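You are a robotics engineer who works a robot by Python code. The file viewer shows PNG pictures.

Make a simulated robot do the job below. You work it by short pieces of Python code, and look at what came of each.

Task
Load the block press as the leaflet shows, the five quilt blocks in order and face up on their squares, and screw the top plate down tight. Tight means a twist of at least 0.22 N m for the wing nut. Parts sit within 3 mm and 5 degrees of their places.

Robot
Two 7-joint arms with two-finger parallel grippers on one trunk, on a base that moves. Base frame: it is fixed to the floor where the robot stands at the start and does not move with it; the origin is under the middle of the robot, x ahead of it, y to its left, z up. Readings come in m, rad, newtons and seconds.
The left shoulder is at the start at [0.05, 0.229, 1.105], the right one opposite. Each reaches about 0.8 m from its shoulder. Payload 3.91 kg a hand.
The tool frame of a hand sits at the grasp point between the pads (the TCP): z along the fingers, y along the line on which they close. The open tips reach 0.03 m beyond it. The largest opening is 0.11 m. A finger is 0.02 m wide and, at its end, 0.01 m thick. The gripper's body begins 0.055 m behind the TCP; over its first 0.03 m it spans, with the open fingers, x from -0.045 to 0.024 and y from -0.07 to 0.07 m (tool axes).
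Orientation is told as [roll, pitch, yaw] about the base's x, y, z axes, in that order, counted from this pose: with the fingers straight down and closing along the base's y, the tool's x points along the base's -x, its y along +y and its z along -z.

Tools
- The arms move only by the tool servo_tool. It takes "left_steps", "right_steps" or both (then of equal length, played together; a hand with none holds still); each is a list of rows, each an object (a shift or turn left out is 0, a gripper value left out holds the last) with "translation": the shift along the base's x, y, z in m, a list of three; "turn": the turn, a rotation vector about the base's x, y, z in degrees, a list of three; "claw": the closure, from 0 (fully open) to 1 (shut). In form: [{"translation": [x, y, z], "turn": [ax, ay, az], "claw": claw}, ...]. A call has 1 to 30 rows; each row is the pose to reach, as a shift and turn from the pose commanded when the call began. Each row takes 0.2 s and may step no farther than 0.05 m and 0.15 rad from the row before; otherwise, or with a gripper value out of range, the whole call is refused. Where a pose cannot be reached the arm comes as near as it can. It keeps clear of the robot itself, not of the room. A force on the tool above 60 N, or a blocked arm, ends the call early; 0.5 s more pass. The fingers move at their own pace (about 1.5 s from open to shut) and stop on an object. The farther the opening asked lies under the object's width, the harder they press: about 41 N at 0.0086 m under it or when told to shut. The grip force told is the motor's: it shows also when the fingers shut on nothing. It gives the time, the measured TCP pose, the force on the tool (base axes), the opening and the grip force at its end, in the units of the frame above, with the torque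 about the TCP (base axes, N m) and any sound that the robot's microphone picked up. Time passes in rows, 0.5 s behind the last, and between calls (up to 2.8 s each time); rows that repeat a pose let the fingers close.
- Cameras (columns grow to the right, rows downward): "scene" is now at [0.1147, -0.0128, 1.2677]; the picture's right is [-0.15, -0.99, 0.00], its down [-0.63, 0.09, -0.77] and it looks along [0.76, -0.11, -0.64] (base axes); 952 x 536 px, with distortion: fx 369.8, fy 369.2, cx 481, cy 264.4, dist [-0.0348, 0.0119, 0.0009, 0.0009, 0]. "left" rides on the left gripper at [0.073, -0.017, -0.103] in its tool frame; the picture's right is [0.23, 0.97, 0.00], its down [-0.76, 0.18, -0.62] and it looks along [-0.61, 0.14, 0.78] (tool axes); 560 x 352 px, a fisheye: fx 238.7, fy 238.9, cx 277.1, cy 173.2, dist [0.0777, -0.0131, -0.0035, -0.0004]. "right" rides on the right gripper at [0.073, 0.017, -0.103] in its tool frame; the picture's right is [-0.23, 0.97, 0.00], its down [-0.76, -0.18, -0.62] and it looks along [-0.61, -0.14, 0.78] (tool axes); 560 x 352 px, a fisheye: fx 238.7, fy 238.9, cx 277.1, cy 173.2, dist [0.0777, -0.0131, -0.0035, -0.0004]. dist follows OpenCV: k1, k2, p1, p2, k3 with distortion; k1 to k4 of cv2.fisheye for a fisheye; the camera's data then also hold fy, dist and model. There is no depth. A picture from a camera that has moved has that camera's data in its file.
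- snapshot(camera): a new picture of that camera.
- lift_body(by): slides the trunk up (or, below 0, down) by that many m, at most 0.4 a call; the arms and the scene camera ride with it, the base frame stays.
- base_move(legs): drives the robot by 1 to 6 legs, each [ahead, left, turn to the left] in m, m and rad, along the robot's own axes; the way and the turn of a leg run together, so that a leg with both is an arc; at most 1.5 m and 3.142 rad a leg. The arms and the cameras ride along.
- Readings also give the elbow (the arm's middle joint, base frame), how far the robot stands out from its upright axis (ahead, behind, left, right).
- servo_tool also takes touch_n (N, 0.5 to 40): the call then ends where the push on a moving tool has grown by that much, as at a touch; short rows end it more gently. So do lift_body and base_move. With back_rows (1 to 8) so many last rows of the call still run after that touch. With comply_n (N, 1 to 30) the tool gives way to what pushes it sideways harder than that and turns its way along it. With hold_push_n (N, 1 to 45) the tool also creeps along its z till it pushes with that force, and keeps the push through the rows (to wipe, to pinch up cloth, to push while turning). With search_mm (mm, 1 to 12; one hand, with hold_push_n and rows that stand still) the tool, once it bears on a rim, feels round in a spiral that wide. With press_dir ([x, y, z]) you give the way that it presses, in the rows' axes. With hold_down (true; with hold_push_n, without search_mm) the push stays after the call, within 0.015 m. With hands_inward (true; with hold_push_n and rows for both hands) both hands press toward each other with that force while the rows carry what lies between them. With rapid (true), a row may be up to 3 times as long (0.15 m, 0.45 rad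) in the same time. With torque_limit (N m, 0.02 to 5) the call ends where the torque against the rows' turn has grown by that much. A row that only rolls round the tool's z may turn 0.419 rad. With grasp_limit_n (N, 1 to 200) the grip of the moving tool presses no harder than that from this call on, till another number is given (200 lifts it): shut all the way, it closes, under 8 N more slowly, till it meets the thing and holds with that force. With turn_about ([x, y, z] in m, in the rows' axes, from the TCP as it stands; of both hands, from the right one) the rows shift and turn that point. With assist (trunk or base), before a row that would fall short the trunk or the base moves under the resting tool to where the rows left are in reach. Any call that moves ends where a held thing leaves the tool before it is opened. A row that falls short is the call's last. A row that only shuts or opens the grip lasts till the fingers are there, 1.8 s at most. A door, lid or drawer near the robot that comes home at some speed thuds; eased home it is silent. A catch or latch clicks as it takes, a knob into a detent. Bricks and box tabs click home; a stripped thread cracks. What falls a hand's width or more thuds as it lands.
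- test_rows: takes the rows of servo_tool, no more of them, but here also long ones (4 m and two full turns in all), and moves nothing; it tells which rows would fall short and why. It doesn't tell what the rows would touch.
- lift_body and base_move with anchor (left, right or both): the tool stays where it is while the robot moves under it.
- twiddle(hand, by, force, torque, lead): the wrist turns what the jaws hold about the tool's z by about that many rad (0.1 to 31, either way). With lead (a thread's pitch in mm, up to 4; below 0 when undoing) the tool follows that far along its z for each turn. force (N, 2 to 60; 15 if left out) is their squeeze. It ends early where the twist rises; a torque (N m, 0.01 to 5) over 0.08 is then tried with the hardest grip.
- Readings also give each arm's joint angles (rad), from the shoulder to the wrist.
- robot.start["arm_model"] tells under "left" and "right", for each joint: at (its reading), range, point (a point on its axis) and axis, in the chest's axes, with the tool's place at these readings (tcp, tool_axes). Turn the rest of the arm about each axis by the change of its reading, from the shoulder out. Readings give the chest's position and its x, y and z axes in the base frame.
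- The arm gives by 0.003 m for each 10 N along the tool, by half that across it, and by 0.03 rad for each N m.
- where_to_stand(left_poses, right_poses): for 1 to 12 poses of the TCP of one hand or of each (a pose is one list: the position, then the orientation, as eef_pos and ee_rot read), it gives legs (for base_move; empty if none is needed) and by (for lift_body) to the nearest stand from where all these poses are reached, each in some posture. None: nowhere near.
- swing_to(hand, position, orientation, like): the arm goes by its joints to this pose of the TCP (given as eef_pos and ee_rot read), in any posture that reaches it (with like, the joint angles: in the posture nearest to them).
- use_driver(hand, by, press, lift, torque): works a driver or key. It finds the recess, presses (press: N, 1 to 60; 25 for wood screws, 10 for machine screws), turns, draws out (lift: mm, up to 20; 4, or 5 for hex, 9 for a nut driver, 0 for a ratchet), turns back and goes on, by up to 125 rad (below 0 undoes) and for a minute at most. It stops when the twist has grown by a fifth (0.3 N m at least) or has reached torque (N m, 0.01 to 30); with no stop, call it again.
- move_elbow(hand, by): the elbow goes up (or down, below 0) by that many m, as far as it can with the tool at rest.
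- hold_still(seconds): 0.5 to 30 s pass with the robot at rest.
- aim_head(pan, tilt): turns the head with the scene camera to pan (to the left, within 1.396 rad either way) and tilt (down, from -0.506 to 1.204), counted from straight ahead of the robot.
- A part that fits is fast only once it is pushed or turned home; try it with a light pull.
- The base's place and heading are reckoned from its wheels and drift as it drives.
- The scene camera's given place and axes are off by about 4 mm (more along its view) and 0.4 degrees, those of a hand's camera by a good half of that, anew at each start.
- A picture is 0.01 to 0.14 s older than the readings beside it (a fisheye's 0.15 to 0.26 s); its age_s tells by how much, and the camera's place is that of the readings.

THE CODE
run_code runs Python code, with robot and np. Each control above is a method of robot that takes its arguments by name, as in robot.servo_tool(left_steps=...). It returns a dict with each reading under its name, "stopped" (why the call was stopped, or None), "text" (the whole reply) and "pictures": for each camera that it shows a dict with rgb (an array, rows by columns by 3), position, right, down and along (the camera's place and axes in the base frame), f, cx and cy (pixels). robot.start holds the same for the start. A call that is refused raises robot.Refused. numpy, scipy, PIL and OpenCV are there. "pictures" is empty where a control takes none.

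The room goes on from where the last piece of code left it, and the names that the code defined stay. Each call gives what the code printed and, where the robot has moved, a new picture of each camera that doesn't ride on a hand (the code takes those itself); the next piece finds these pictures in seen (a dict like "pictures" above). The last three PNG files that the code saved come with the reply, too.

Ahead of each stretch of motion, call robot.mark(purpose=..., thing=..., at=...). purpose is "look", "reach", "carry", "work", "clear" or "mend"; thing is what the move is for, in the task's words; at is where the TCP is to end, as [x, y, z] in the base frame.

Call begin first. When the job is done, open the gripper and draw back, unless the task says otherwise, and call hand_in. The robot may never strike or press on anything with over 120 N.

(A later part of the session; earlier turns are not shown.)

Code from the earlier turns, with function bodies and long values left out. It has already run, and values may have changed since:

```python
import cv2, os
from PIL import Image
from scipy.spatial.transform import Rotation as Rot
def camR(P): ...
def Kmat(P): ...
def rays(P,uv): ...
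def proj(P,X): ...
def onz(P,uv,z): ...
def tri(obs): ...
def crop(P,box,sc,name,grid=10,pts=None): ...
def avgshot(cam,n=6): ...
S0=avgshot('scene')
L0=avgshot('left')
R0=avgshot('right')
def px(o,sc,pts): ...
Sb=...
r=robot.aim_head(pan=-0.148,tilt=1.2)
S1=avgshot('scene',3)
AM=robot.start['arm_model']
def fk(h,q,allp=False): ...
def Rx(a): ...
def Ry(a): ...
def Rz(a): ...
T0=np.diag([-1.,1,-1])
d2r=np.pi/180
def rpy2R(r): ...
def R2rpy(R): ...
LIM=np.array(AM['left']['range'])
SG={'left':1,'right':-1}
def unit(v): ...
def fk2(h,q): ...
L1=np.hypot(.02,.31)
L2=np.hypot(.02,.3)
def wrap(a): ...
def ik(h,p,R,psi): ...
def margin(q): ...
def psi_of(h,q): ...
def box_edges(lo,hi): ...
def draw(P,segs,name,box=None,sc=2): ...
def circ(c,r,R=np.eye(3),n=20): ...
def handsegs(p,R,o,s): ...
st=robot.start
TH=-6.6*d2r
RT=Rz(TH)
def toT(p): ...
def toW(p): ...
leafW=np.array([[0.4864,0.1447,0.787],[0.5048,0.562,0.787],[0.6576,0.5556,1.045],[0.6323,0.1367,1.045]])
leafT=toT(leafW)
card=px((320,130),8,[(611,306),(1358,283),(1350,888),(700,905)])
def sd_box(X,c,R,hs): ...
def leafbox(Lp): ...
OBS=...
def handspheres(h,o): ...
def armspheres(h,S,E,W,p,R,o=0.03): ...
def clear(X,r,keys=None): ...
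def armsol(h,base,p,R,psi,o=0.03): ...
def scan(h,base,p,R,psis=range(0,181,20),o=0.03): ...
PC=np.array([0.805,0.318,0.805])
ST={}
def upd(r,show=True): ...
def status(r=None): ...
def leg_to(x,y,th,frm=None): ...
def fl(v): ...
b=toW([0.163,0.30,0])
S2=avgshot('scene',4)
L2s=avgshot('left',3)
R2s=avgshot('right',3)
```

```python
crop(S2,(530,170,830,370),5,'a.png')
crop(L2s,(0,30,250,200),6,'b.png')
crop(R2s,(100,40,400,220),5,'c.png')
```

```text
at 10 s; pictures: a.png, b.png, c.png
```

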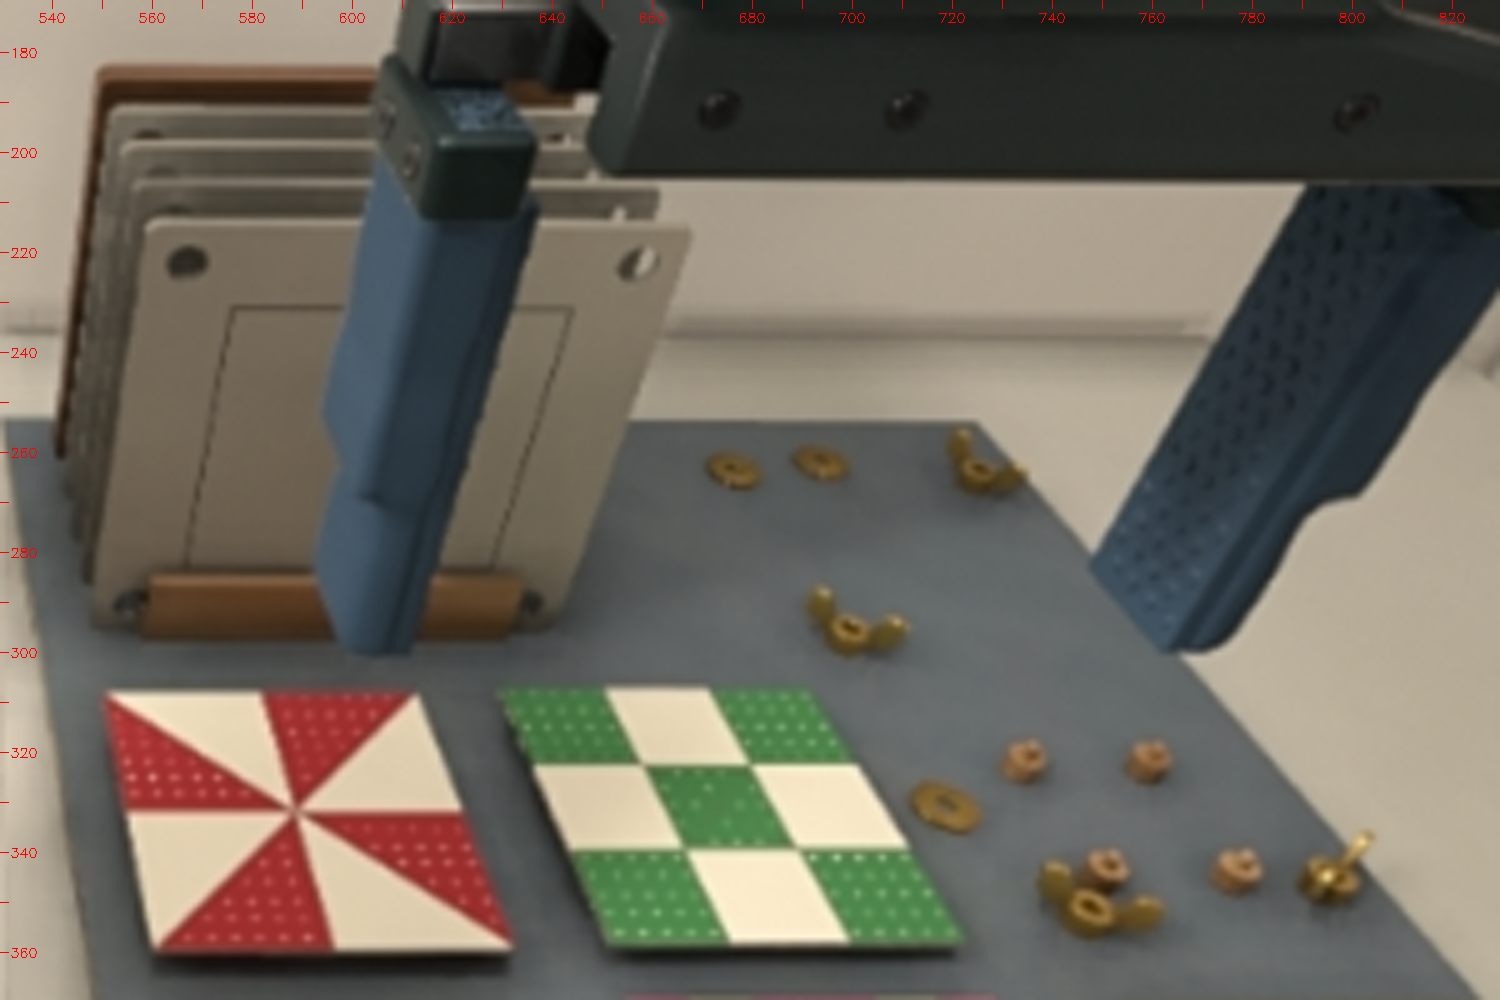

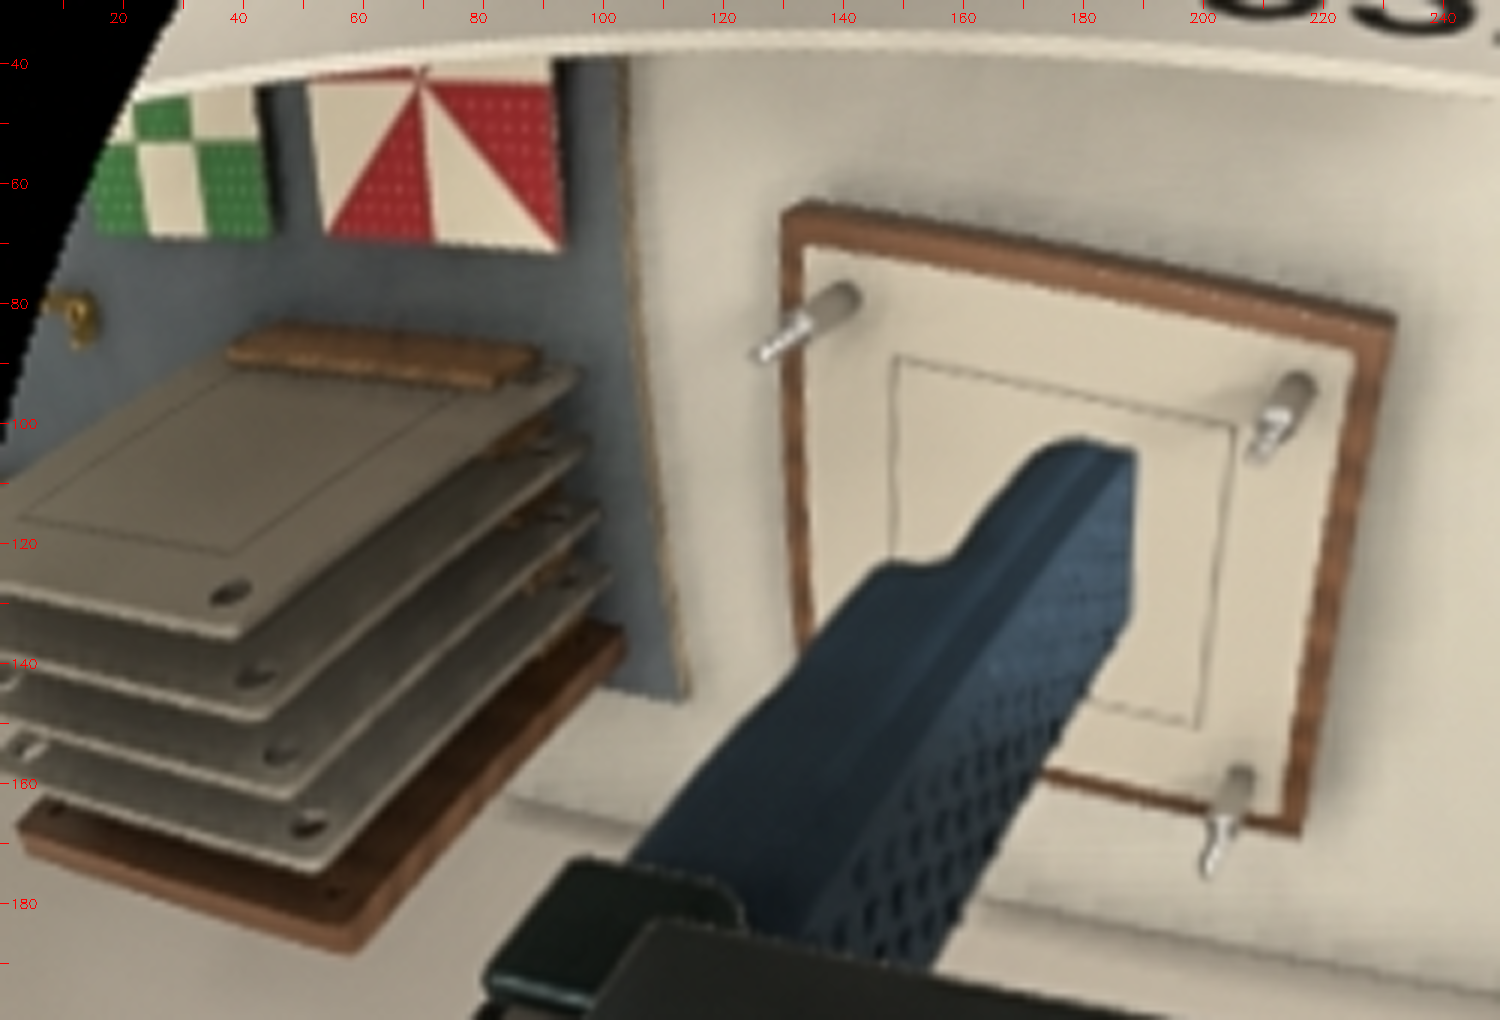

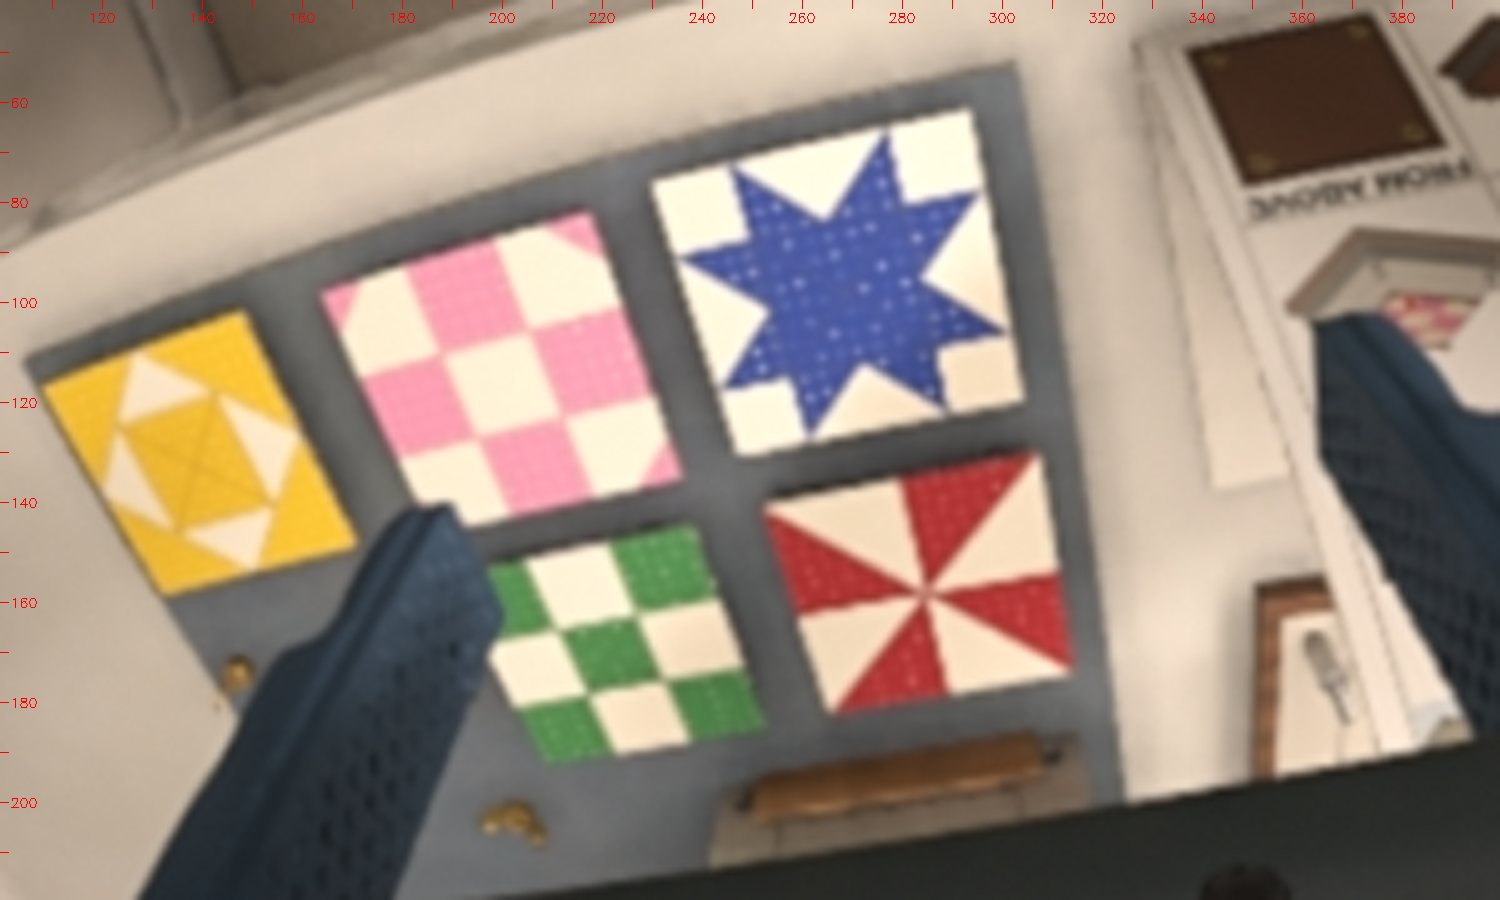

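```python
from scipy.ndimage import map_coordinates, gaussian_filter1d
PAR={}; SIG={}; PRI={}
def setp(n,v,sig): PAR[n]=np.array(v,float); PRI[n]=np.array(v,float); SIG[n]=np.array(sig,float)*np.ones(len(v))
setp('cam_scene',np.zeros(6),[.003,.003,.005,.007,.007,.007]); setp('cam_left',np.zeros(6),[.002,.002,.003,.004,.004,.004]); setp('cam_right',np.zeros(6),[.002,.002,.003,.004,.004,.004])
STC={}
def newstand(k,init=None,sig=(.02,.02,.03)):
    STC[k]=np.array(list(ST['robot x, y, heading'][:2])+[0.]); setp('st%d'%k,init if init is not None else np.zeros(3),sig); globals()['CUR']=k
newstand(0,sig=1e-5); STC[0]=np.zeros(3); newstand(1)
def oR(k=None,par=None):
    k=CUR if k is None else k; return RT.T@Rz((par or PAR)['st%d'%k][2])
def o2T(p,k=None,par=None):
    k=CUR if k is None else k; s=(par or PAR)['st%d'%k]; return ((np.asarray(p,float)-STC[k])@Rz(s[2]).T+STC[k]+[s[0],s[1],0])@RT
def T2o(p,k=None):
    k=CUR if k is None else k; s=PAR['st%d'%k]; return (np.asarray(p,float)@RT.T-STC[k]-[s[0],s[1],0])@Rz(s[2])+STC[k]
PICS={}
def addpic(n,P,cam,k=None):
    P=dict(P); P['cam']=cam; P['st']=CUR if k is None else k; P['R0']=camR(P); P['rgb']=np.asarray(P['rgb'],np.float32); PICS[n]=P; return n
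def cal(n,par=None):
    P=PICS[n]; c=(par or PAR)['cam_'+P['cam']]; R=oR(P['st'],par)@P['R0']@Rot.from_rotvec(c[3:]).as_matrix()
    Q=dict(P); Q['position']=o2T(P['position']+P['R0']@c[:3],P['st'],par); Q['right'],Q['down'],Q['along']=R.T; return Q
for n,P,c,k in (('S0',S0,'scene',0),('L0',L0,'left',0),('R0',R0,'right',0),('S1',S1,'scene',0),('S2',S2,'scene',1),('L2',L2s,'left',1),('R2',R2s,'right',1)): addpic(n,P,c,k)
MODEL={}
def objX(o,X,par=None):
    p=(par or PAR)[o]; X=np.asarray(X,float).reshape(-1,3)
    R=Rz(p[3]) if len(p)<6 else Rz(p[3])@Ry(p[5])@Rx(p[6])
    return (X*[p[4],p[4],1])@R.T+p[:3]
def sq(a,z=0,t='e'): 
    c=[(a,a),(a,-a),(-a,-a),(-a,a)]; return [((*c[i],z),(*c[(i+1)%4],z),t) for i in range(4)]
A=0.057
def lines(L): return [((a[0]*A,a[1]*A,0),(b[0]*A,b[1]*A,0),'e') for a,b in L]
th3=[-1,-1/3,1/3,1]
grid9=lines([((a,th3[i]),(a,th3[i+1])) for a in th3[1:3] for i in range(3)]+[((th3[i],a),(th3[i+1],a)) for a in th3[1:3] for i in range(3)])
def rot4(L): 
    out=[]
    for k in range(4):
        M=Rz(k*np.pi/2)[:2,:2]; out+=[(M@a,M@b) for a,b in L]
    return out
BM={'red':lines(rot4([((.2,0),(1,0)),((.15,.15),(.9,.9))])),'green':grid9,'pink':grid9,
 'blue':lines(rot4([((.5,0),(.9,.4)),((.5,0),(.9,-.4)),((.5,.5),(.9,.5)),((.5,-.5),(.9,-.5))])),
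 'yellow':lines(rot4([((1,0),(.5,.5)),((1,0),(.5,-.5)),((.5,-.4),(.5,.4))]))}
for k in Sb:
    c=toT(onz(S0,Sb[k],0.804)).mean(0); setp(k,[*c,0,1],[.02,.02,.01,.05,.02]); MODEL[k]=BM[k]+sq(A)
MEAS={}
FMASK={}
def measure(n,o,rng=3.0,segs=None,step=3.0,minstr=6,mask=None):
    P=cal(n); im=P['rgb']; H,Wd=im.shape[:2]; out=[]
    for a,b,t in (segs or MODEL[o]):
        a=np.array(a,float);b=np.array(b,float); e=proj(P,objX(o,[a,b])); Lp=np.linalg.norm(e[1]-e[0])
        if Lp<7: continue
        m=int(np.clip(Lp/step,2,10)); mg=max(0.12,3/Lp)
        for s in np.linspace(mg,1-mg,m):
            X=a+s*(b-a); q=proj(P,objX(o,[X,X+(b-a)*.01])); tg=unit(q[1]-q[0]); nr=np.array([-tg[1],tg[0]]); c=q[0]
            if not(6<c[0]<Wd-6 and 6<c[1]<H-6): continue
            if mask is not None and mask[int(c[1]),int(c[0])]: continue
            ds=np.arange(-rng-2,rng+2.01,.25); g=c+ds[None,:,None]*nr+np.array([-1.5,-.5,.5,1.5])[:,None,None]*tg
            pr=np.stack([map_coordinates(im[:,:,ch],[g[...,1],g[...,0]],order=1,mode='nearest').mean(0) for ch in range(3)],1)
            if t=='e': f=np.linalg.norm(gaussian_filter1d(pr,2,axis=0,order=1,mode='nearest'),axis=1)*4
            else: f=gaussian_filter1d(pr.mean(1),3,order=2,mode='nearest')*16*4
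            w=f*np.exp(-.5*(ds/(rng*1.2))**2); i=8+int(np.argmax(w[8:-8]))
            while 2<i<len(f)-3 and max(f[i-1],f[i+1])>f[i]: i+=1 if f[i+1]>f[i-1] else -1
            if f[i]<minstr or abs(ds[i])>rng: continue
            sl=slice(max(i-4,0),i+5); ww=np.maximum(f[sl]-.5*f[i],0); d=(ds[sl]*ww).sum()/ww.sum()
            out.append([*X,*(c+d*nr),*nr,1.0])
    MEAS[(n,o)]=np.array(out).reshape(-1,8); return len(out)
def addpt(n,o,X,uv,w=2.0,tag=None):
    MEAS[(n,o,tag or str(X))]=np.array([[*X,*uv,1,0,w],[*X,*uv,0,1,w]],float)
EXTRA=[]
def solve(free=None,keys=None,verbose=True):
    keys=[k for k in (keys or MEAS) if len(MEAS[k])]
    if free is None: free=sorted({k[1] for k in keys}|{'st%d'%PICS[k[0]]['st'] for k in keys}|{'cam_'+PICS[k[0]]['cam'] for k in keys})
    dep={k:{k[1],'st%d'%PICS[k[0]]['st'],'cam_'+PICS[k[0]]['cam']}&set(free) for k in keys}; keys=[k for k in keys if dep[k]]
    off=dict(zip(free,np.r_[0,np.cumsum([len(PAR[f]) for f in free])])); N=sum(len(PAR[f]) for f in free)
    def res(k,P=None):
        M=MEAS[k]; return ((proj(P or cal(k[0]),objX(k[1],M[:,:3]))-M[:,3:5])*M[:,5:7]).sum(1)*M[:,7]
    for it in range(5):
        Hs=np.zeros((N,N)); g=np.zeros(N)
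        for k in keys:
            r=res(k); cols=[];J=[]
            for f in dep[k]:
                for j in range(len(PAR[f])):
                    PAR[f][j]+=1e-6; J.append((res(k)-r)/1e-6); PAR[f][j]-=1e-6; cols.append(off[f]+j)
            J=np.array(J).T; w=1/(1+(r/(1.5 if it<2 else .6))**2)/0.5**2*min(1,25/len(r))
            Hs[np.ix_(cols,cols)]+=J.T@(J*w[:,None]); g[cols]+=J.T@(r*w)
        for f in free:
            i=off[f]+np.arange(len(PAR[f])); Hs[i,i]+=1/SIG[f]**2; g[i]+=(PAR[f]-PRI[f])/SIG[f]**2
        for a,b,j,d,sg in EXTRA:
            r=PAR[a][j]-PAR[b][j]-d; v=np.zeros(N)
            if a in off: v[off[a]+j]=1
            if b in off: v[off[b]+j]=-1
            Hs+=np.outer(v,v)/sg**2; g+=v*r/sg**2
        dx=np.linalg.solve(Hs,-g)
        for f in free: PAR[f]+=dx[off[f]:off[f]+len(PAR[f])]
    C=np.sqrt(np.diag(np.linalg.inv(Hs)))
    if verbose:
        for f in free: print(f,PAR[f],'+-',C[off[f]:off[f]+len(PAR[f])][:4])
        print({'/'.join(k[:2]):(len(MEAS[k]),round(float(np.median(np.abs(res(k)))),2)) for k in keys if len(k)==2 and (verbose>1 or np.median(np.abs(res(k)))>.4)})
for k in list(Sb)[1:]: EXTRA+=[(k,'red',2,0,.0002),(k,'red',4,0,.0005)]
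def osegs(*os): return [tuple(objX(o,[a,b])) for o in os for a,b,t in MODEL[o]]
vis={'S0':list(Sb),'S1':['red','green','pink','yellow'],'L0':['pink','blue','green'],'R0':['pink','yellow'],'S2':list(Sb),'R2':['red','blue','pink','yellow','green']}
addpt('S2','red',(0,0,0),px((530,170),5,[(296,812)])[0]); addpt('S2','green',(-A/3,-A/3,0),px((530,170),5,[(797,848)])[0]); addpt('R2','red',(0,0,0),px((100,40),5,[(926,594)])[0]); addpt('R2','yellow',(0,0,0),px((100,40),5,[(197,462)])[0]); addpt('L2','red',(0,0,0),px((0,30),6,[(420,82)])[0])
solve(['st1'])
for it in range(3):
    for n in vis:
        for o in vis[n]: measure(n,o,3 if it==0 else 2)
    solve(verbose=2*(it==2))
draw(cal('S2'),osegs(*Sb),'a.png',(530,280,930,480),4); draw(cal('R2'),osegs(*Sb),'b.png',(100,40,400,220),5)
```

```text
st1 [-0.0021  0.0005  0.0015] +- [0.0014 0.0022 0.0043]
{}
blue [0.5338 0.0803 0.8005 0.0018 0.9996] +- [0.0021 0.0014 0.0024 0.0028]
cam_left [ 0.0003 -0.0016 -0.0001  0.0011  0.0011  0.0028] +- [0.0014 0.0016 0.0018 0.0028]
cam_right [ 0.0007  0.0014  0.0002 -0.0004  0.0002 -0.0046] +- [0.0014 0.0014 0.0012 0.0026]
cam_scene [ 0.0018  0.002  -0.0028  0.0003  0.0018  0.0018] +- [0.0013 0.0011 0.0005 0.0013]
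green [ 0.6744 -0.0613  0.8004  0.0022  0.9996] +- [0.0026 0.0015 0.0024 0.0037]
pink [ 0.5384 -0.0585  0.8005  0.0016  0.9997] +- [0.0021 0.0014 0.0024 0.0029]
red [0.6716 0.0831 0.8005 0.0014 0.9996] +- [0.0026 0.0014 0.0024 0.0032]
st0 [0. 0. 0.] +- [0. 0. 0.]
st1 [-0.0004  0.0002  0.0049] +- [0.0008 0.0011 0.0012]
yellow [ 0.5354 -0.2095  0.8005  0.0011  0.9996] +- [0.0021 0.0017 0.0024 0.0044]
{'S0/red': (95, 0.09), 'S0/green': (98, 0.1), 'S0/blue': (109, 0.1), 'S0/pink': (114, 0.18), 'S0/yellow': (121, 0.16), 'S1/red': (108, 0.12), 'S1/green': (110, 0.1), 'S1/pink': (122, 0.19), 'S1/yellow': (129, 0.2), 'L0/pink': (104, 0.2), 'L0/blue': (110, 0.06), 'L0/green': (94, 0.1), 'R0/pink': (101, 0.11), 'R0/yellow': (106, 0.07), 'S2/red': (107, 0.1), 'S2/green': (116, 0.12), 'S2/blue': (133, 0.1), 'S2/pink': (145, 0.24), 'S2/yellow': (144, 0.23), 'R2/red': (97, 0.07), 'R2/blue': (110, 0.1), 'R2/pink': (107, 0.14), 'R2/yellow': (102, 0.12), 'R2/green': (92, 0.07)}
at 10 s; pictures: a.png, b.png
```

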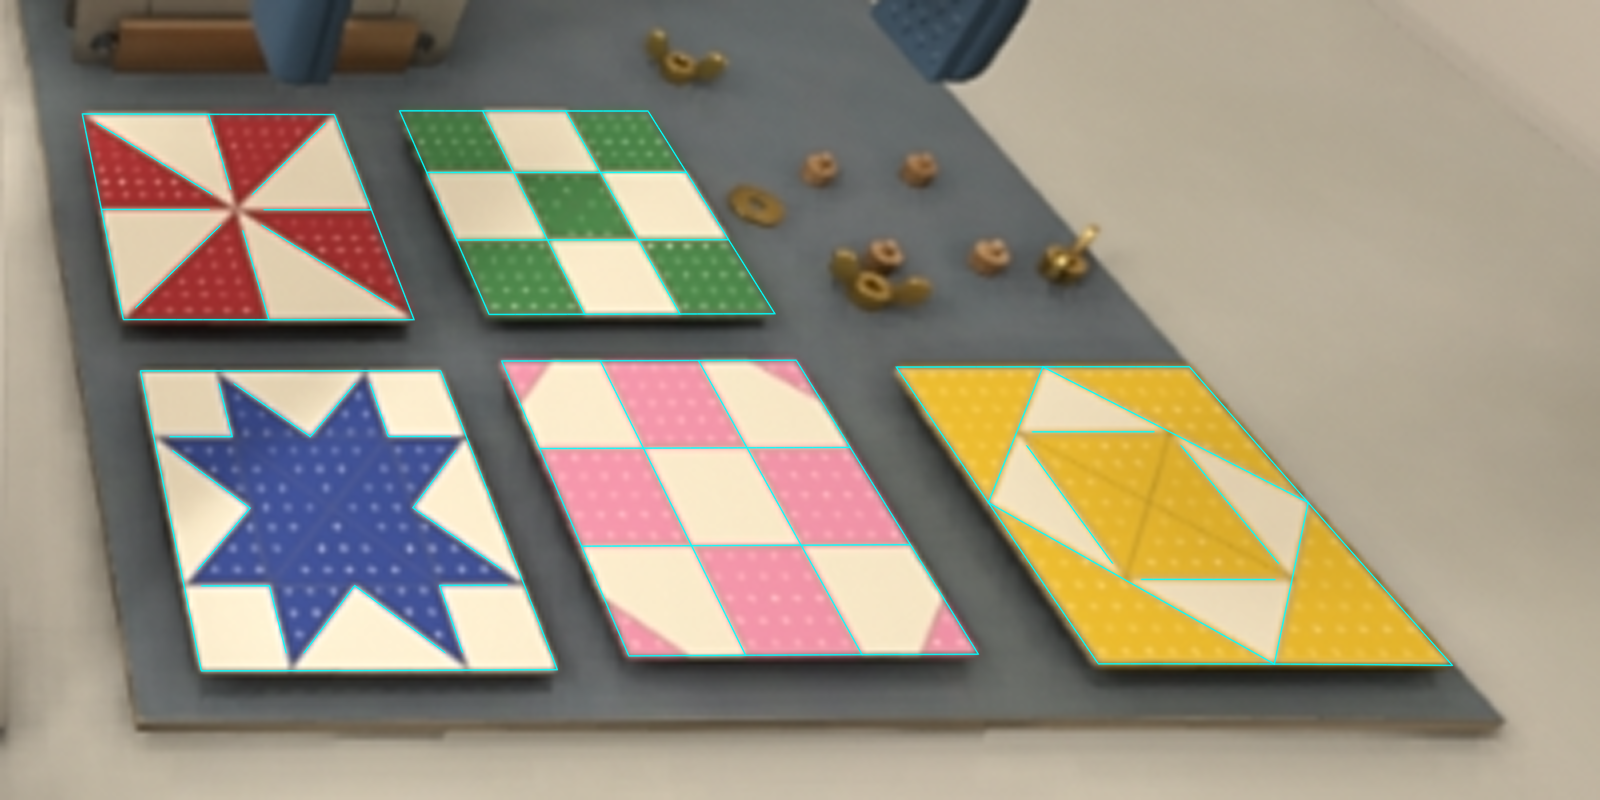

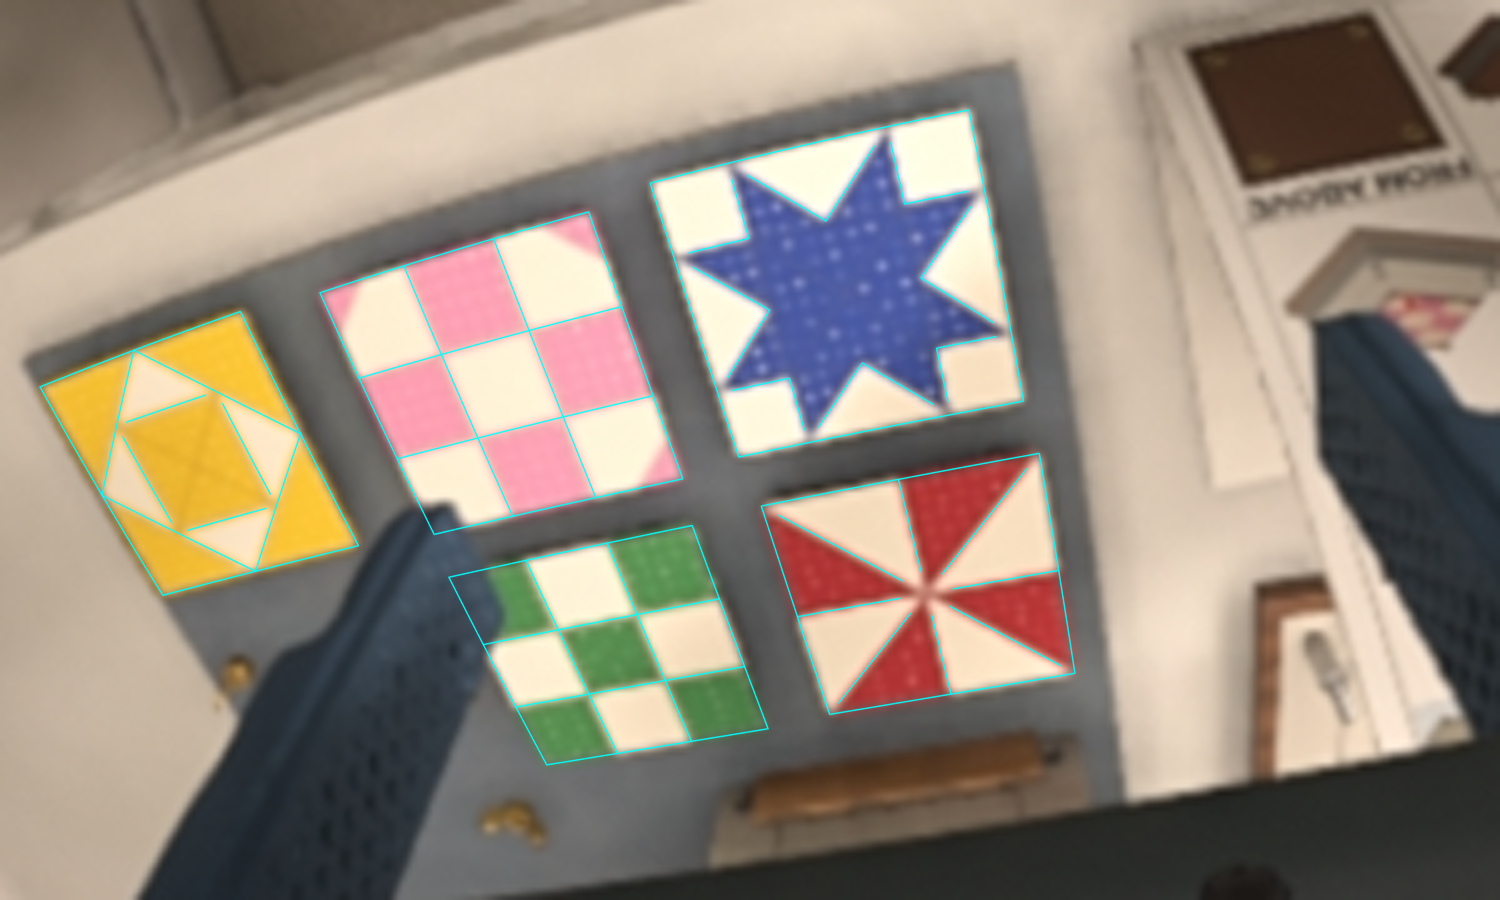

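```python
def ortho(n,c,half,z,res=0.0005,name=None,segs=None,tick=0.01):
    """top view in T frame: up=+u, left=+v"""
    P=cal(n) if isinstance(n,str) else n; hu,hv=(half,half) if np.isscalar(half) else half
    us=c[0]+hu-np.arange(int(2*hu/res))*res; vs=c[1]+hv-np.arange(int(2*hv/res))*res
    U,V=np.meshgrid(us,vs,indexing='ij'); uv=proj(P,np.c_[U.ravel(),V.ravel(),np.full(U.size,z)]).reshape(*U.shape,2).astype(np.float32)
    im=np.clip(cv2.remap(P['rgb'].astype(np.float32),uv[...,0],uv[...,1],cv2.INTER_CUBIC),0,255).astype(np.uint8)
    f=lambda p:(int(round((vs[0]-p[1])/res*16)),int(round((us[0]-p[0])/res*16)))
    for a,b in (segs or []): cv2.line(im,f(a),f(b),(0,255,255),1,cv2.LINE_AA,4)
    if tick:
        for u in np.arange(np.ceil(us[-1]/tick),us[0]/tick)*tick:
            y=int(round((us[0]-u)/res)); cv2.line(im,(0,y),(7,y),(255,0,0),1)
            if round(u/tick)%2==0: cv2.putText(im,'%.3f'%u,(9,y+4),0,.38,(255,0,0),1)
        for v in np.arange(np.ceil(vs[-1]/tick),vs[0]/tick)*tick:
            x=int(round((vs[0]-v)/res)); cv2.line(im,(x,0),(x,7),(255,0,0),1)
            if round(v/tick)%2==0: cv2.putText(im,'%.3f'%v,(x-16,19),0,.35,(255,0,0),1)
    if name: Image.fromarray(im).save(name)
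    return im
def T(*obs): 
    X,e=tri([(cal(n),np.array(uv,float)) for n,uv in obs]); print(X,e); return X
a=lambda p:px((320,130),8,[p])[0]; b=lambda p:px((0,30),6,[p])[0]; c=lambda p:px((530,170),5,[p])[0]; d=lambda p:px((100,40),5,[p])[0]
print('card corner NR'); T(('S0',a((290,1013))),('L2',b((803,245))),('R2',d((1283,616))))
print('square NR'); T(('S0',a((203,931))),('L2',b((895,356))))
print('post NR tip'); T(('S0',a((196,802))),('L2',b((762,356))),('R2',d((1348,719))))
print('post NR shoulder'); T(('S0',a((220,882))),('L2',b((800,326))))
print('post NR foot'); T(('S0',a((244,972))),('L2',b((843,298))))
print('press bottom NR'); T(('S0',a((326,1080))),('L2',b((808,200))))
print('card TL'); 
for p,q,r_ in (((611,308),(236,639),(147,220)),((626,260),(260,722),(132,182)),((641,214),(292,800),(120,143)),((655,174),(320,872),(110,106)),((680,116),(353,955),(99,68))): T(('S0',a(p)),('L2',b(q)),('S2',c(r_)))
print('card TR'); T(('S0',a((1358,283))),('S2',c((692,226))))
print('card BL'); T(('S0',a((700,905))),('S2',c((90,629))),('L2',b((583,372))))
print('mat'); T(('S0',px((365,235),7,[(54,876)])[0]),('R2',d((1015,61)))); T(('S0',px((480,190),7,[(705,124)])[0]),('S2',c((977,422))))
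print('leaf'); T(('S0',(323.5,166)),('S2',(528,225))); T(('S0',(12,181)),('S2',(159.5,238)),('L2',(450,94))); T(('S0',(346,362)),('S2',(532,461))); T(('S0',(66,385)),('S2',(195,479)))
print('table left',onz(cal('L2'),[(497,23),(420,167)],0.784))
Image.fromarray(np.hstack([ortho(n,(0.76,-0.15),(0.17,0.125),0.791) for n in ('S0','L0','S2')])).save('a.png')
ortho('L2',(0.80,0.32),0.13,0.80,0.0003,'b.png')
crop(S2,(0,100,260,536),3,'c.png')
```

```text
card corner NR
[0.7158 0.2353 0.8011] [array([-0.3,  0.1]), array([ 0., -0.]), array([-0.2,  0.1])]
square NR
[0.7498 0.2663 0.8016] [array([-0.4,  0.6]), array([-0.6,  0.6])]
post NR tip
[0.7321 0.2505 0.8551] [array([-0.1,  0.3]), array([-0.5,  0.5]), array([ 0.2, -0.2])]
post NR shoulder
[0.7311 0.25   0.8313] [array([-0.2,  0.3]), array([-0.3,  0.3])]
post NR foot
[0.7312 0.25   0.8029] [array([-0.1,  0.1]), array([-0.1,  0.1])]
press bottom NR
[0.707  0.2274 0.785 ] [array([-0.3,  0.4]), array([-0.3,  0.3])]
card TL
[0.7768 0.1375 0.9665] [array([-0.1, -0.9]), array([ 0.4, -0.2]), array([0.2, 0.6])]
[0.8027 0.1378 0.967 ] [array([-0.2, -0.8]), array([ 0.7, -0.4]), array([0.6, 0.2])]
[0.8306 0.1379 0.9667] [array([-0.2, -0.6]), array([ 0.4, -0.1]), array([0.4, 0.4])]
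[0.8575 0.1378 0.9668] [array([-0.1, -0.9]), array([ 0.3, -0.1]), array([0.3, 0.8])]
[0.8923 0.1363 0.9667] [array([-0.4,  0.1]), array([0.2, 0.2]), array([0.6, 0.1])]
card TR
[ 0.776  -0.0406  0.9676] [array([-0. ,  0.2]), array([ 0.1, -0.2])]
card BL
[0.773  0.1374 0.7916] [array([ 0.1, -0.1]), array([ 0.2, -0.3]), array([ 0.4, -0.4])]
mat
[0.4651 0.1558 0.7907] [array([-0.3,  0.1]), array([-0.2,  0.1])]
[ 0.9171 -0.2817  0.7865] [array([-0. ,  0.1]), array([ 0. , -0.1])]
leaf
[0.6202 0.2088 1.0418] [array([ 0. , -0.1]), array([-0. ,  0.1])]
[0.5858 0.6233 1.0458] [array([-1.3, -0.1]), array([0.7, 0.1]), array([-0.5,  0.2])]
[0.4664 0.1978 0.7848] [array([-0.,  0.]), array([ 0., -0.])]
[0.4431 0.625  0.7752] [array([-0.7,  0.4]), array([ 0.6, -0.6])]
table left [[0.4216 0.8934 0.784 ]
 [0.7985 0.8944 0.784 ]]
at 10 s; pictures: a.png, b.png, c.png
```

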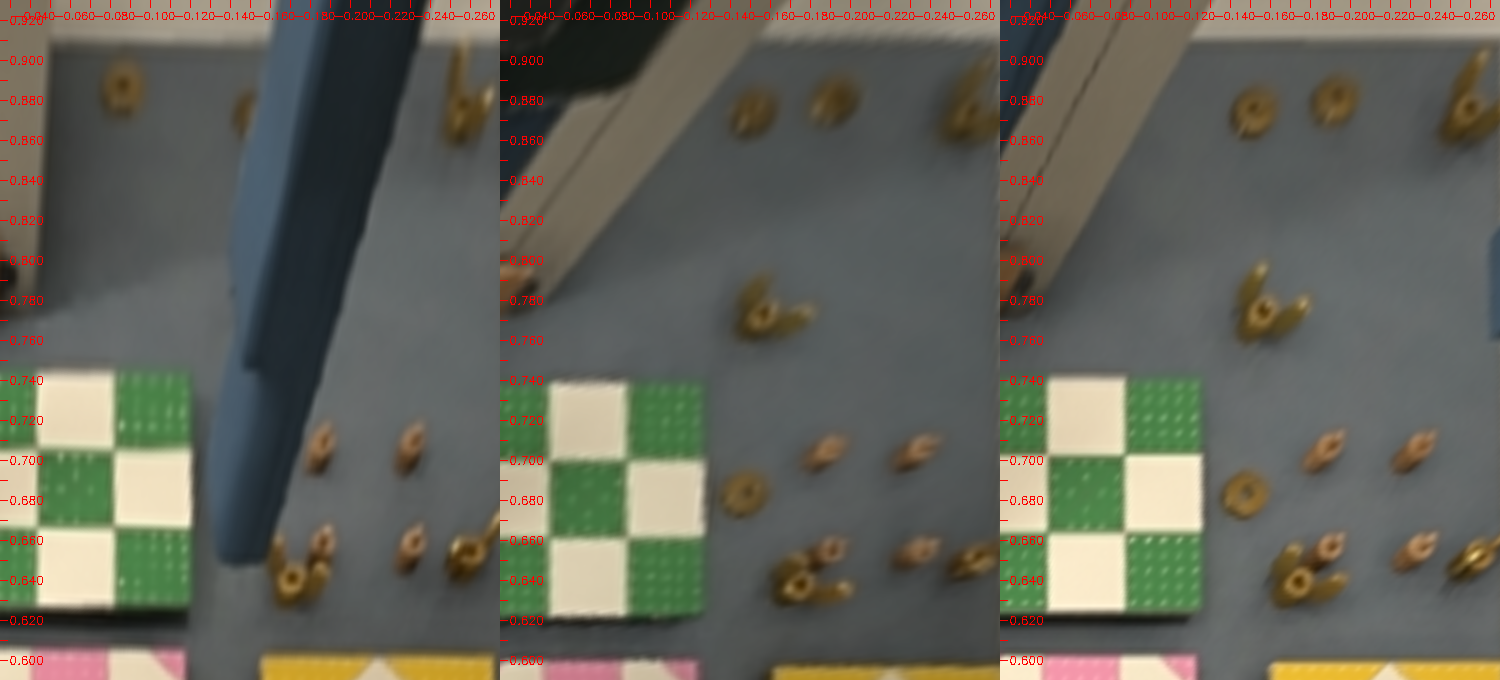

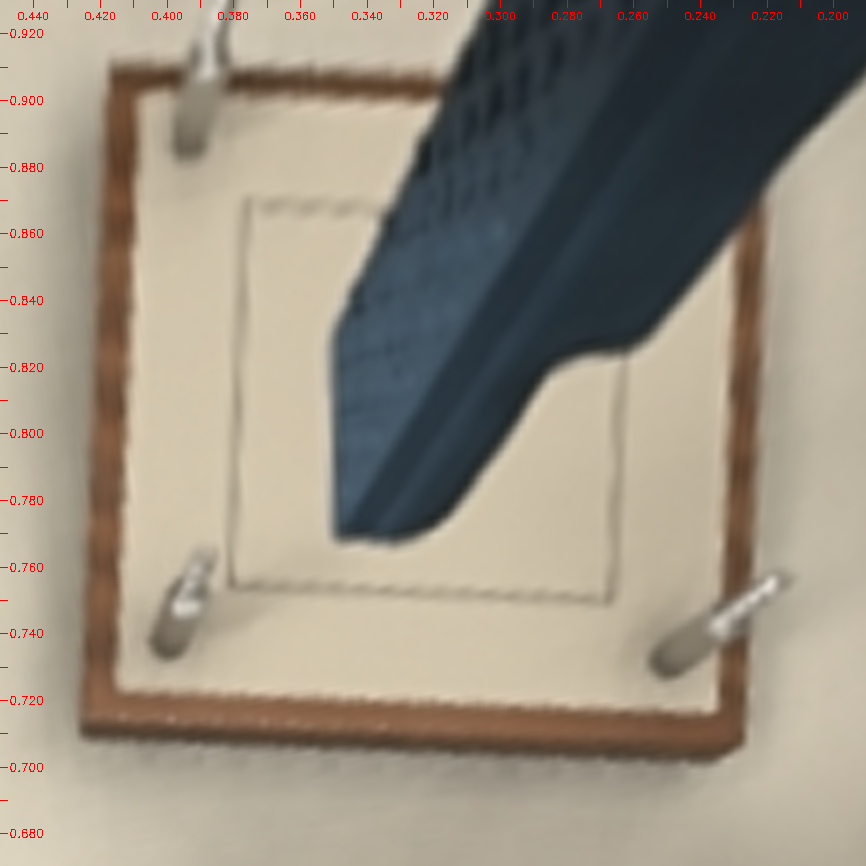

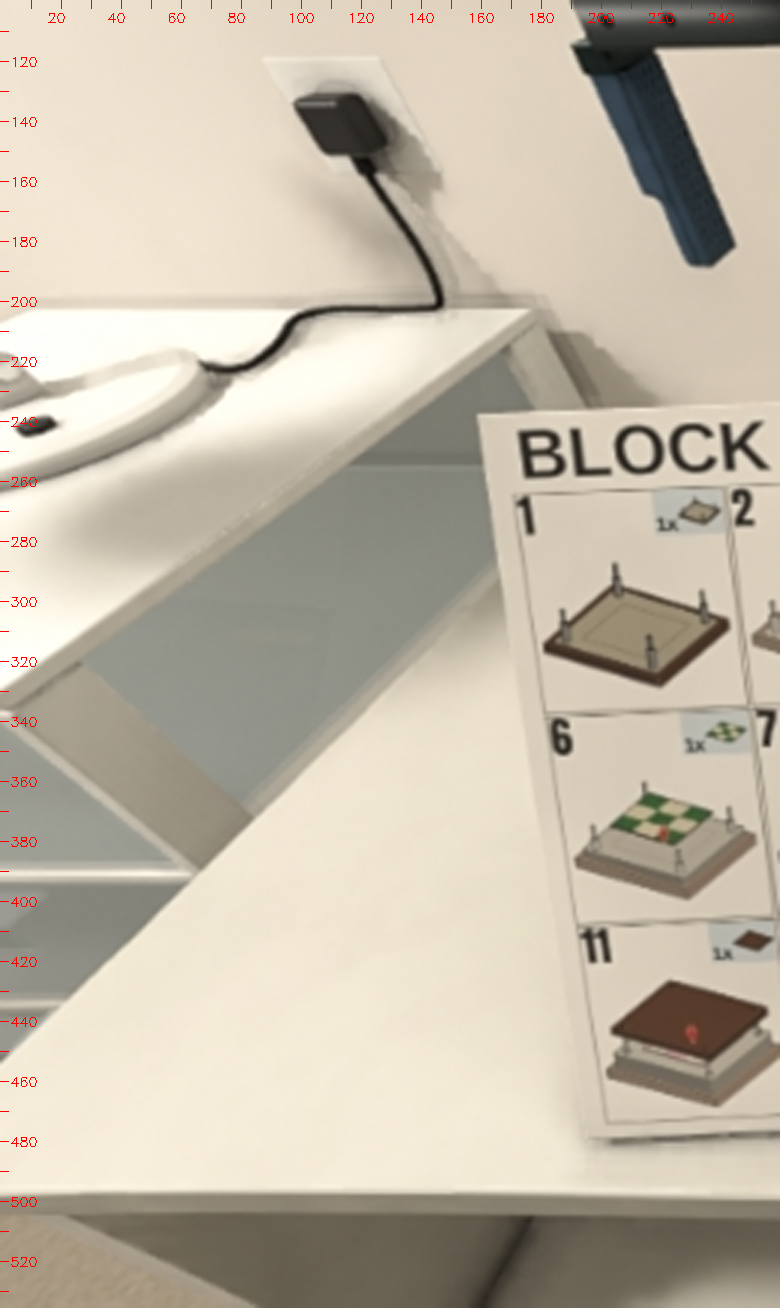

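```python
ZT=0.785
leafT=np.array([[0.4664,0.198,ZT],[0.437,0.617,ZT],[0.588,0.626,1.043],[0.617,0.208,1.043]])
OBS['leaf']=leafbox(leafT); OBS['rack']=(np.array([0.833,0.049,0.878]),np.eye(3),np.array([.06,.089,.089]))
OBS['table']=(np.array([0.701,0.175,ZT/2]),np.eye(3),np.array([.283,.718,ZT/2]))
print('cabinet',T(('S2',(176,203)),('S0',(82,173))))
def cur(h): return o2T(ST[h+'_eef_pos']),oR()@rpy2R(ST[h+'_ee_rot'])
def baseT():
    c=o2T(ST['chest position']); x=oR()@np.array(ST['chest axes'][0]); return (c[0],c[1],np.arctan2(x[1],x[0]),c[2])
def ang(Ra,Rb): return np.linalg.norm(Rot.from_matrix(Rb@Ra.T).as_rotvec())
def W(p=None,R=None,o=None,v=0.2,w=0.62,t=0): return dict(p=None if p is None else np.array(p,float),R=R,o=o,v=v,w=w,t=t)
def plan(wps,win=0.4,start=None):
    """wps: {hand:[W,...]} equal lengths. returns {hand:[(p,R,o)] per row}"""
    hs=list(wps); dt=0.02; seq={}; last={}
    for h in hs:
        p,R=(start or {}).get(h) or cur(h); last[h]=[p,R,None]; seq[h]=[(p,R,None)]
    for i in range(len(wps[hs[0]])):
        T_=dt; nx={}
        for h in hs:
            w=wps[h][i]; p=last[h][0] if w['p'] is None else w['p']; R=last[h][1] if w['R'] is None else w['R']; nx[h]=[p,R,w['o'] if w['o'] is not None else last[h][2]]
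            T_=max(T_,np.linalg.norm(p-last[h][0])/w['v'],ang(last[h][1],R)/w['w'],w['t'])
        n=int(np.ceil(T_/dt))
        for h in hs:
            rv=Rot.from_matrix(nx[h][1]@last[h][1].T).as_rotvec()
            for k in range(1,n+1): seq[h].append((last[h][0]+(nx[h][0]-last[h][0])*k/n,Rot.from_rotvec(rv*k/n).as_matrix()@last[h][1],nx[h][2]))
        last=nx
    out={}; m=max(1,int(round(win/dt)))
    for h in hs:
        s=[seq[h][0]]*(m-1)+seq[h]+[seq[h][-1]]*(m-1); N=len(s)-m; nr=int(np.ceil(N*dt/0.2-1e-6)); out[h]=[]
        for k in range(1,nr+1):
            j=int(round(k*N/nr)); u,_,vt=np.linalg.svd(np.mean([x[1] for x in s[j:j+m]],0))
            out[h].append((np.mean([x[0] for x in s[j:j+m]],0),u@vt,s[j+m-1][2]))
    return out
def rows(h,L,frm=None):
    p0,R0_=frm or cur(h); out=[]; M=oR().T
    for p,R,o in L:
        r={'translation':fl(M@(p-p0)),'turn':fl(np.degrees(M@Rot.from_matrix(R@R0_.T).as_rotvec()))}
        if o is not None: r['claw']=float(np.clip(1-o/0.11,0,1))
        out.append(r)
    return out
def sim(h,L,base=None,q=None,keys=None,every=3,load=None,o=None,quiet=False):
    base=base or baseT(); q=np.array(ST[h+'_joint angles'] if q is None else q); ps=psi_of(h,q); o=ST[h+'_opening'] if o is None else o; worst={}; mm=9;dm=0
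    for i,(p,R,oo) in enumerate(L):
        if oo is not None: o+=np.clip(oo-o,-.015,.015)
        best=None
        for dp in np.arange(-12,13,3)*d2r:
            r=armsol(h,base,p,R,ps+dp,o)
            if r is None: break
            for qq in r[0]:
                c=np.sum((qq-q)**2)+5*np.sum(np.maximum(0,0.12-np.minimum(qq-LIM[:,0],LIM[:,1]-qq))**2)*4
                if best is None or c<best[0]: best=(c,qq,ps+dp,r)
        if best is None: print('   row',i,'OUT OF REACH'); continue
        dq=np.abs(best[1]-q).max(); _,q,ps,r=best; X,rr=r[1]
        if load is not None: X=np.vstack([X,p+load[:,:3]@R.T]); rr=np.r_[rr,load[:,3]]
        c=clear(X,rr,keys); mm=min(mm,margin(q)); dm=max(dm,r[2])
        for k in c:
            if k not in worst or c[k]<worst[k][0]: worst[k]=(round(c[k],3),i)
        if not quiet and (i%every==0 or i==len(L)-1 or dq>.5): print('  ',i,p.round(3),q.round(2),'psi %.0f d %.3f dq %.2f'%(ps/d2r,r[2],dq))
    print(h,len(L),'rows; margin %.2f dmax %.3f'%(mm,dm),worst); return q
def test(pl,frm=None):
    n=len(next(iter(pl.values()))); idx=np.unique(np.round(np.linspace(0,n-1,min(n,30))).astype(int))
    print('test:',robot.test_rows(**{h+'_steps':rows(h,[pl[h][i] for i in idx]) for h in pl})['text'])
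def go(pl,show=True,**kw):
    n=len(next(iter(pl.values()))); k=int(np.ceil(n/30)); cuts=np.round(np.linspace(0,n,k+1)).astype(int)
    for a,b in zip(cuts[:-1],cuts[1:]):
        r=upd(robot.servo_tool(**{h+'_steps':rows(h,pl[h][a:b]) for h in pl},**kw),False)
        if r['stopped']: break
    if show or r['stopped']: status(r)
    return r
def mark(purpose,thing,p): robot.mark(purpose=purpose,thing=thing,at=fl(T2o(p)))
NP=[10]
def shot(cam,n=3):
    NP[0]+=1; nm=cam[0].upper()+str(NP[0]); addpic(nm,avgshot(cam,n),cam); return nm
print('base',baseT(),cur('left')[0])
LTOP=np.array([0.6015,0.417,1.043]); RL=Rz(4*d2r)@Ry(30*d2r)@Rz(90*d2r)@T0; zl=RL[:,2]; ex=Rz(4*d2r)@[0,1,0]
G=LTOP+0.008*zl+0.02*ex
pl=plan({'left':[W(G-0.085*zl+[0,0,.008],RL,0.05),W(G,v=0.1)]}); q=sim('left',pl['left']); test(pl)
for rot,top in ((90,(0.645,0.775)),(97,(0.635,0.765))):
    Rr=Rz((rot-4)*d2r); G2=np.array([*top,1.043])+Rr@(G-LTOP)
    p2=plan({'left':[W(G+[0,0,.07]),W(G2+[0,0,.05],Rr@RL),W(G2)]},start={'left':(G,RL)}); sim('left',p2['left'],q=q,keys=['wall'],every=5)
```

```text
[0.9816 0.9601 0.8777] [array([ 0.1, -0.1]), array([-0.1,  0.1])]
cabinet [0.9816 0.9601 0.8777]
base (np.float64(0.13584499245167792), np.float64(0.261985260935938), np.float64(0.01065904964027796), np.float64(1.1049)) [0.6436 0.4911 1.1133]
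   0 [0.643 0.49  1.113] [ 1.99  0.64 -1.59  1.34 -1.29  1.88 -2.37] psi 89 d 0.503 dq 0.03
   3 [0.642 0.48  1.114] [ 2.06  0.55 -1.75  1.25 -1.18  1.91 -2.09] psi 80 d 0.519 dq 0.10
   6 [0.641 0.469 1.115] [ 2.17  0.42 -2.01  1.12 -0.96  1.9  -1.85] psi 65 d 0.538 dq 0.10
   9 [0.64  0.458 1.116] [ 2.24  0.26 -2.31  0.98 -0.68  1.91 -1.64] psi 47 d 0.557 dq 0.10
   12 [0.639 0.447 1.117] [ 2.22  0.17 -2.46  0.85 -0.48  1.99 -1.37] psi 38 d 0.572 dq 0.12
   15 [0.631 0.439 1.103] [ 2.2   0.19 -2.47  0.89 -0.41  1.97 -1.11] psi 38 d 0.568 dq 0.08
   18 [0.605 0.437 1.053] [ 2.22  0.28 -2.45  1.17 -0.45  1.78 -1.02] psi 41 d 0.530 dq 0.09
   20 [0.596 0.437 1.036] [ 2.22  0.3  -2.46  1.25 -0.46  1.72 -1.01] psi 41 d 0.519 dq 0.02
left 21 rows; margin -0.01 dmax 0.576 {'leaf': (0.015, 20), 'rack': (0.272, 20), 'wall': (0.21, 14), 'rwall': (0.933, 20), 'table': (0.231, 20)}
test: every row is in reach
   0 [0.596 0.437 1.047] [ 2.24  0.3  -2.45  1.23 -0.45  1.74 -1.01] psi 41 d 0.521 dq 0.02
   5 [0.603 0.518 1.101] [ 2.3   0.51 -2.44  1.14 -0.46  1.87 -0.79] psi 50 d 0.535 dq 0.07
   10 [0.614 0.649 1.093] [ 2.27  0.79 -2.42  0.97 -0.56  1.87 -0.5 ] psi 62 d 0.558 dq 0.06
   15 [0.625 0.768 1.069] [ 2.14  0.91 -2.39  0.64 -0.6   1.84 -0.33] psi 65 d 0.592 dq 0.04
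   17 [0.625 0.771 1.036] [ 2.1   0.95 -2.38  0.7  -0.61  1.77 -0.33] psi 65 d 0.587 dq 0.02
left 18 rows; margin 0.11 dmax 0.592 {'wall': (0.248, 3)}
   0 [0.596 0.437 1.047] [ 2.24  0.3  -2.45  1.23 -0.45  1.74 -1.01] psi 41 d 0.521 dq 0.02
   5 [0.601 0.509 1.102] [ 2.31  0.51 -2.43  1.16 -0.45  1.86 -0.77] psi 50 d 0.532 dq 0.07
   10 [0.608 0.627 1.094] [ 2.32  0.8  -2.44  1.09 -0.54  1.81 -0.43] psi 62 d 0.543 dq 0.07
   15 [0.615 0.742 1.086] [ 2.29  0.99 -2.4   0.88 -0.64  1.76 -0.14] psi 71 d 0.569 dq 0.06
   18 [0.616 0.759 1.036] [ 2.22  1.06 -2.38  0.93 -0.68  1.64 -0.12] psi 71 d 0.563 dq 0.02
left 19 rows; margin 0.11 dmax 0.569 {'wall': (0.249, 2)}
at 10 s; pictures: scene
```

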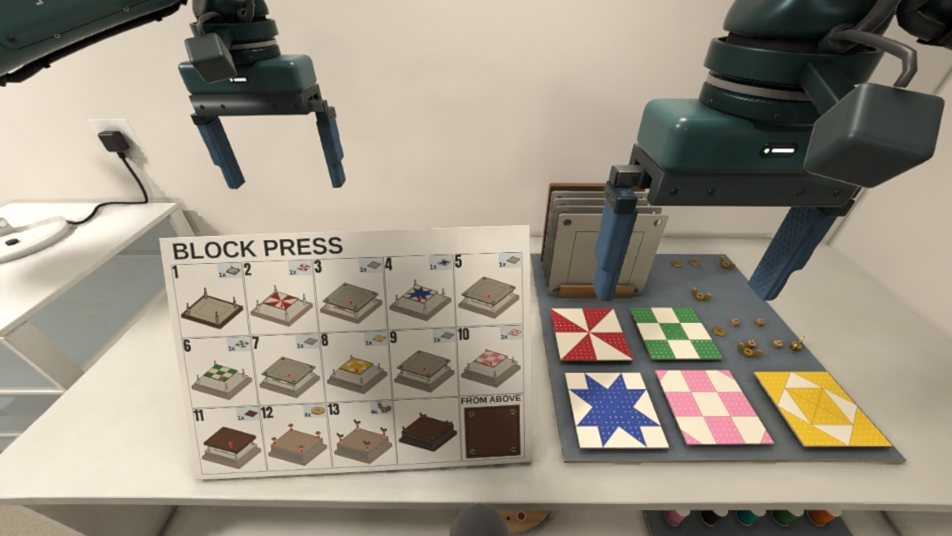

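```python
G=LTOP+0.008*zl+0.015*ex+0.001*np.array([.866,0,-.5])
pl=plan({'left':[W(G-0.068*zl+[0,0,.004],RL,0.05),W(G,v=0.08)]}); q=sim('left',pl['left'],quiet=True); test(pl)
mark('reach','leaflet',G)
go(pl)
n=shot('left'); print(n, cur('left')[0],G)
draw(cal(n),[(leafT[i],leafT[(i+1)%4]) for i in range(4)],'l.png')
```

```text
left 21 rows; margin 0.06 dmax 0.565 {'leaf': (0.016, 20), 'rack': (0.267, 20), 'wall': (0.216, 14), 'rwall': (0.928, 20), 'table': (0.23, 20)}
test: every row is in reach
t 14.2 stopped: None base [0.165, 0.2441, -0.107] chest z 1.1048
  left [0.6448 0.3581 1.0349] [29.7  0.1 86.8] F [0.4, -0.4, -0.4] T [-0.02, -0.02, 0.03] open 0.0502 grip 0.1 
     q [2.098, 0.4, -2.187, 1.244, -0.649, 1.796, -0.867] psi 56
  right [0.4657 0.0582 1.1143] [ 0.  -0.1 -6.2] F [-0.5, -0.3, -0.3] T [0.0, -0.02, 0.01] open 0.1101 grip 0.1 
     q [1.948, 0.759, -1.265, 2.08, -1.03, 1.902, -1.684] psi 93
  >> left joints allow a turn about the tool's z of: [2.269, -4.014]
  >> stops so far: 1
L11 [0.5981 0.4323 1.0349] [0.5973 0.4317 1.0356]
at 14 s; pictures: scene, l.png
```

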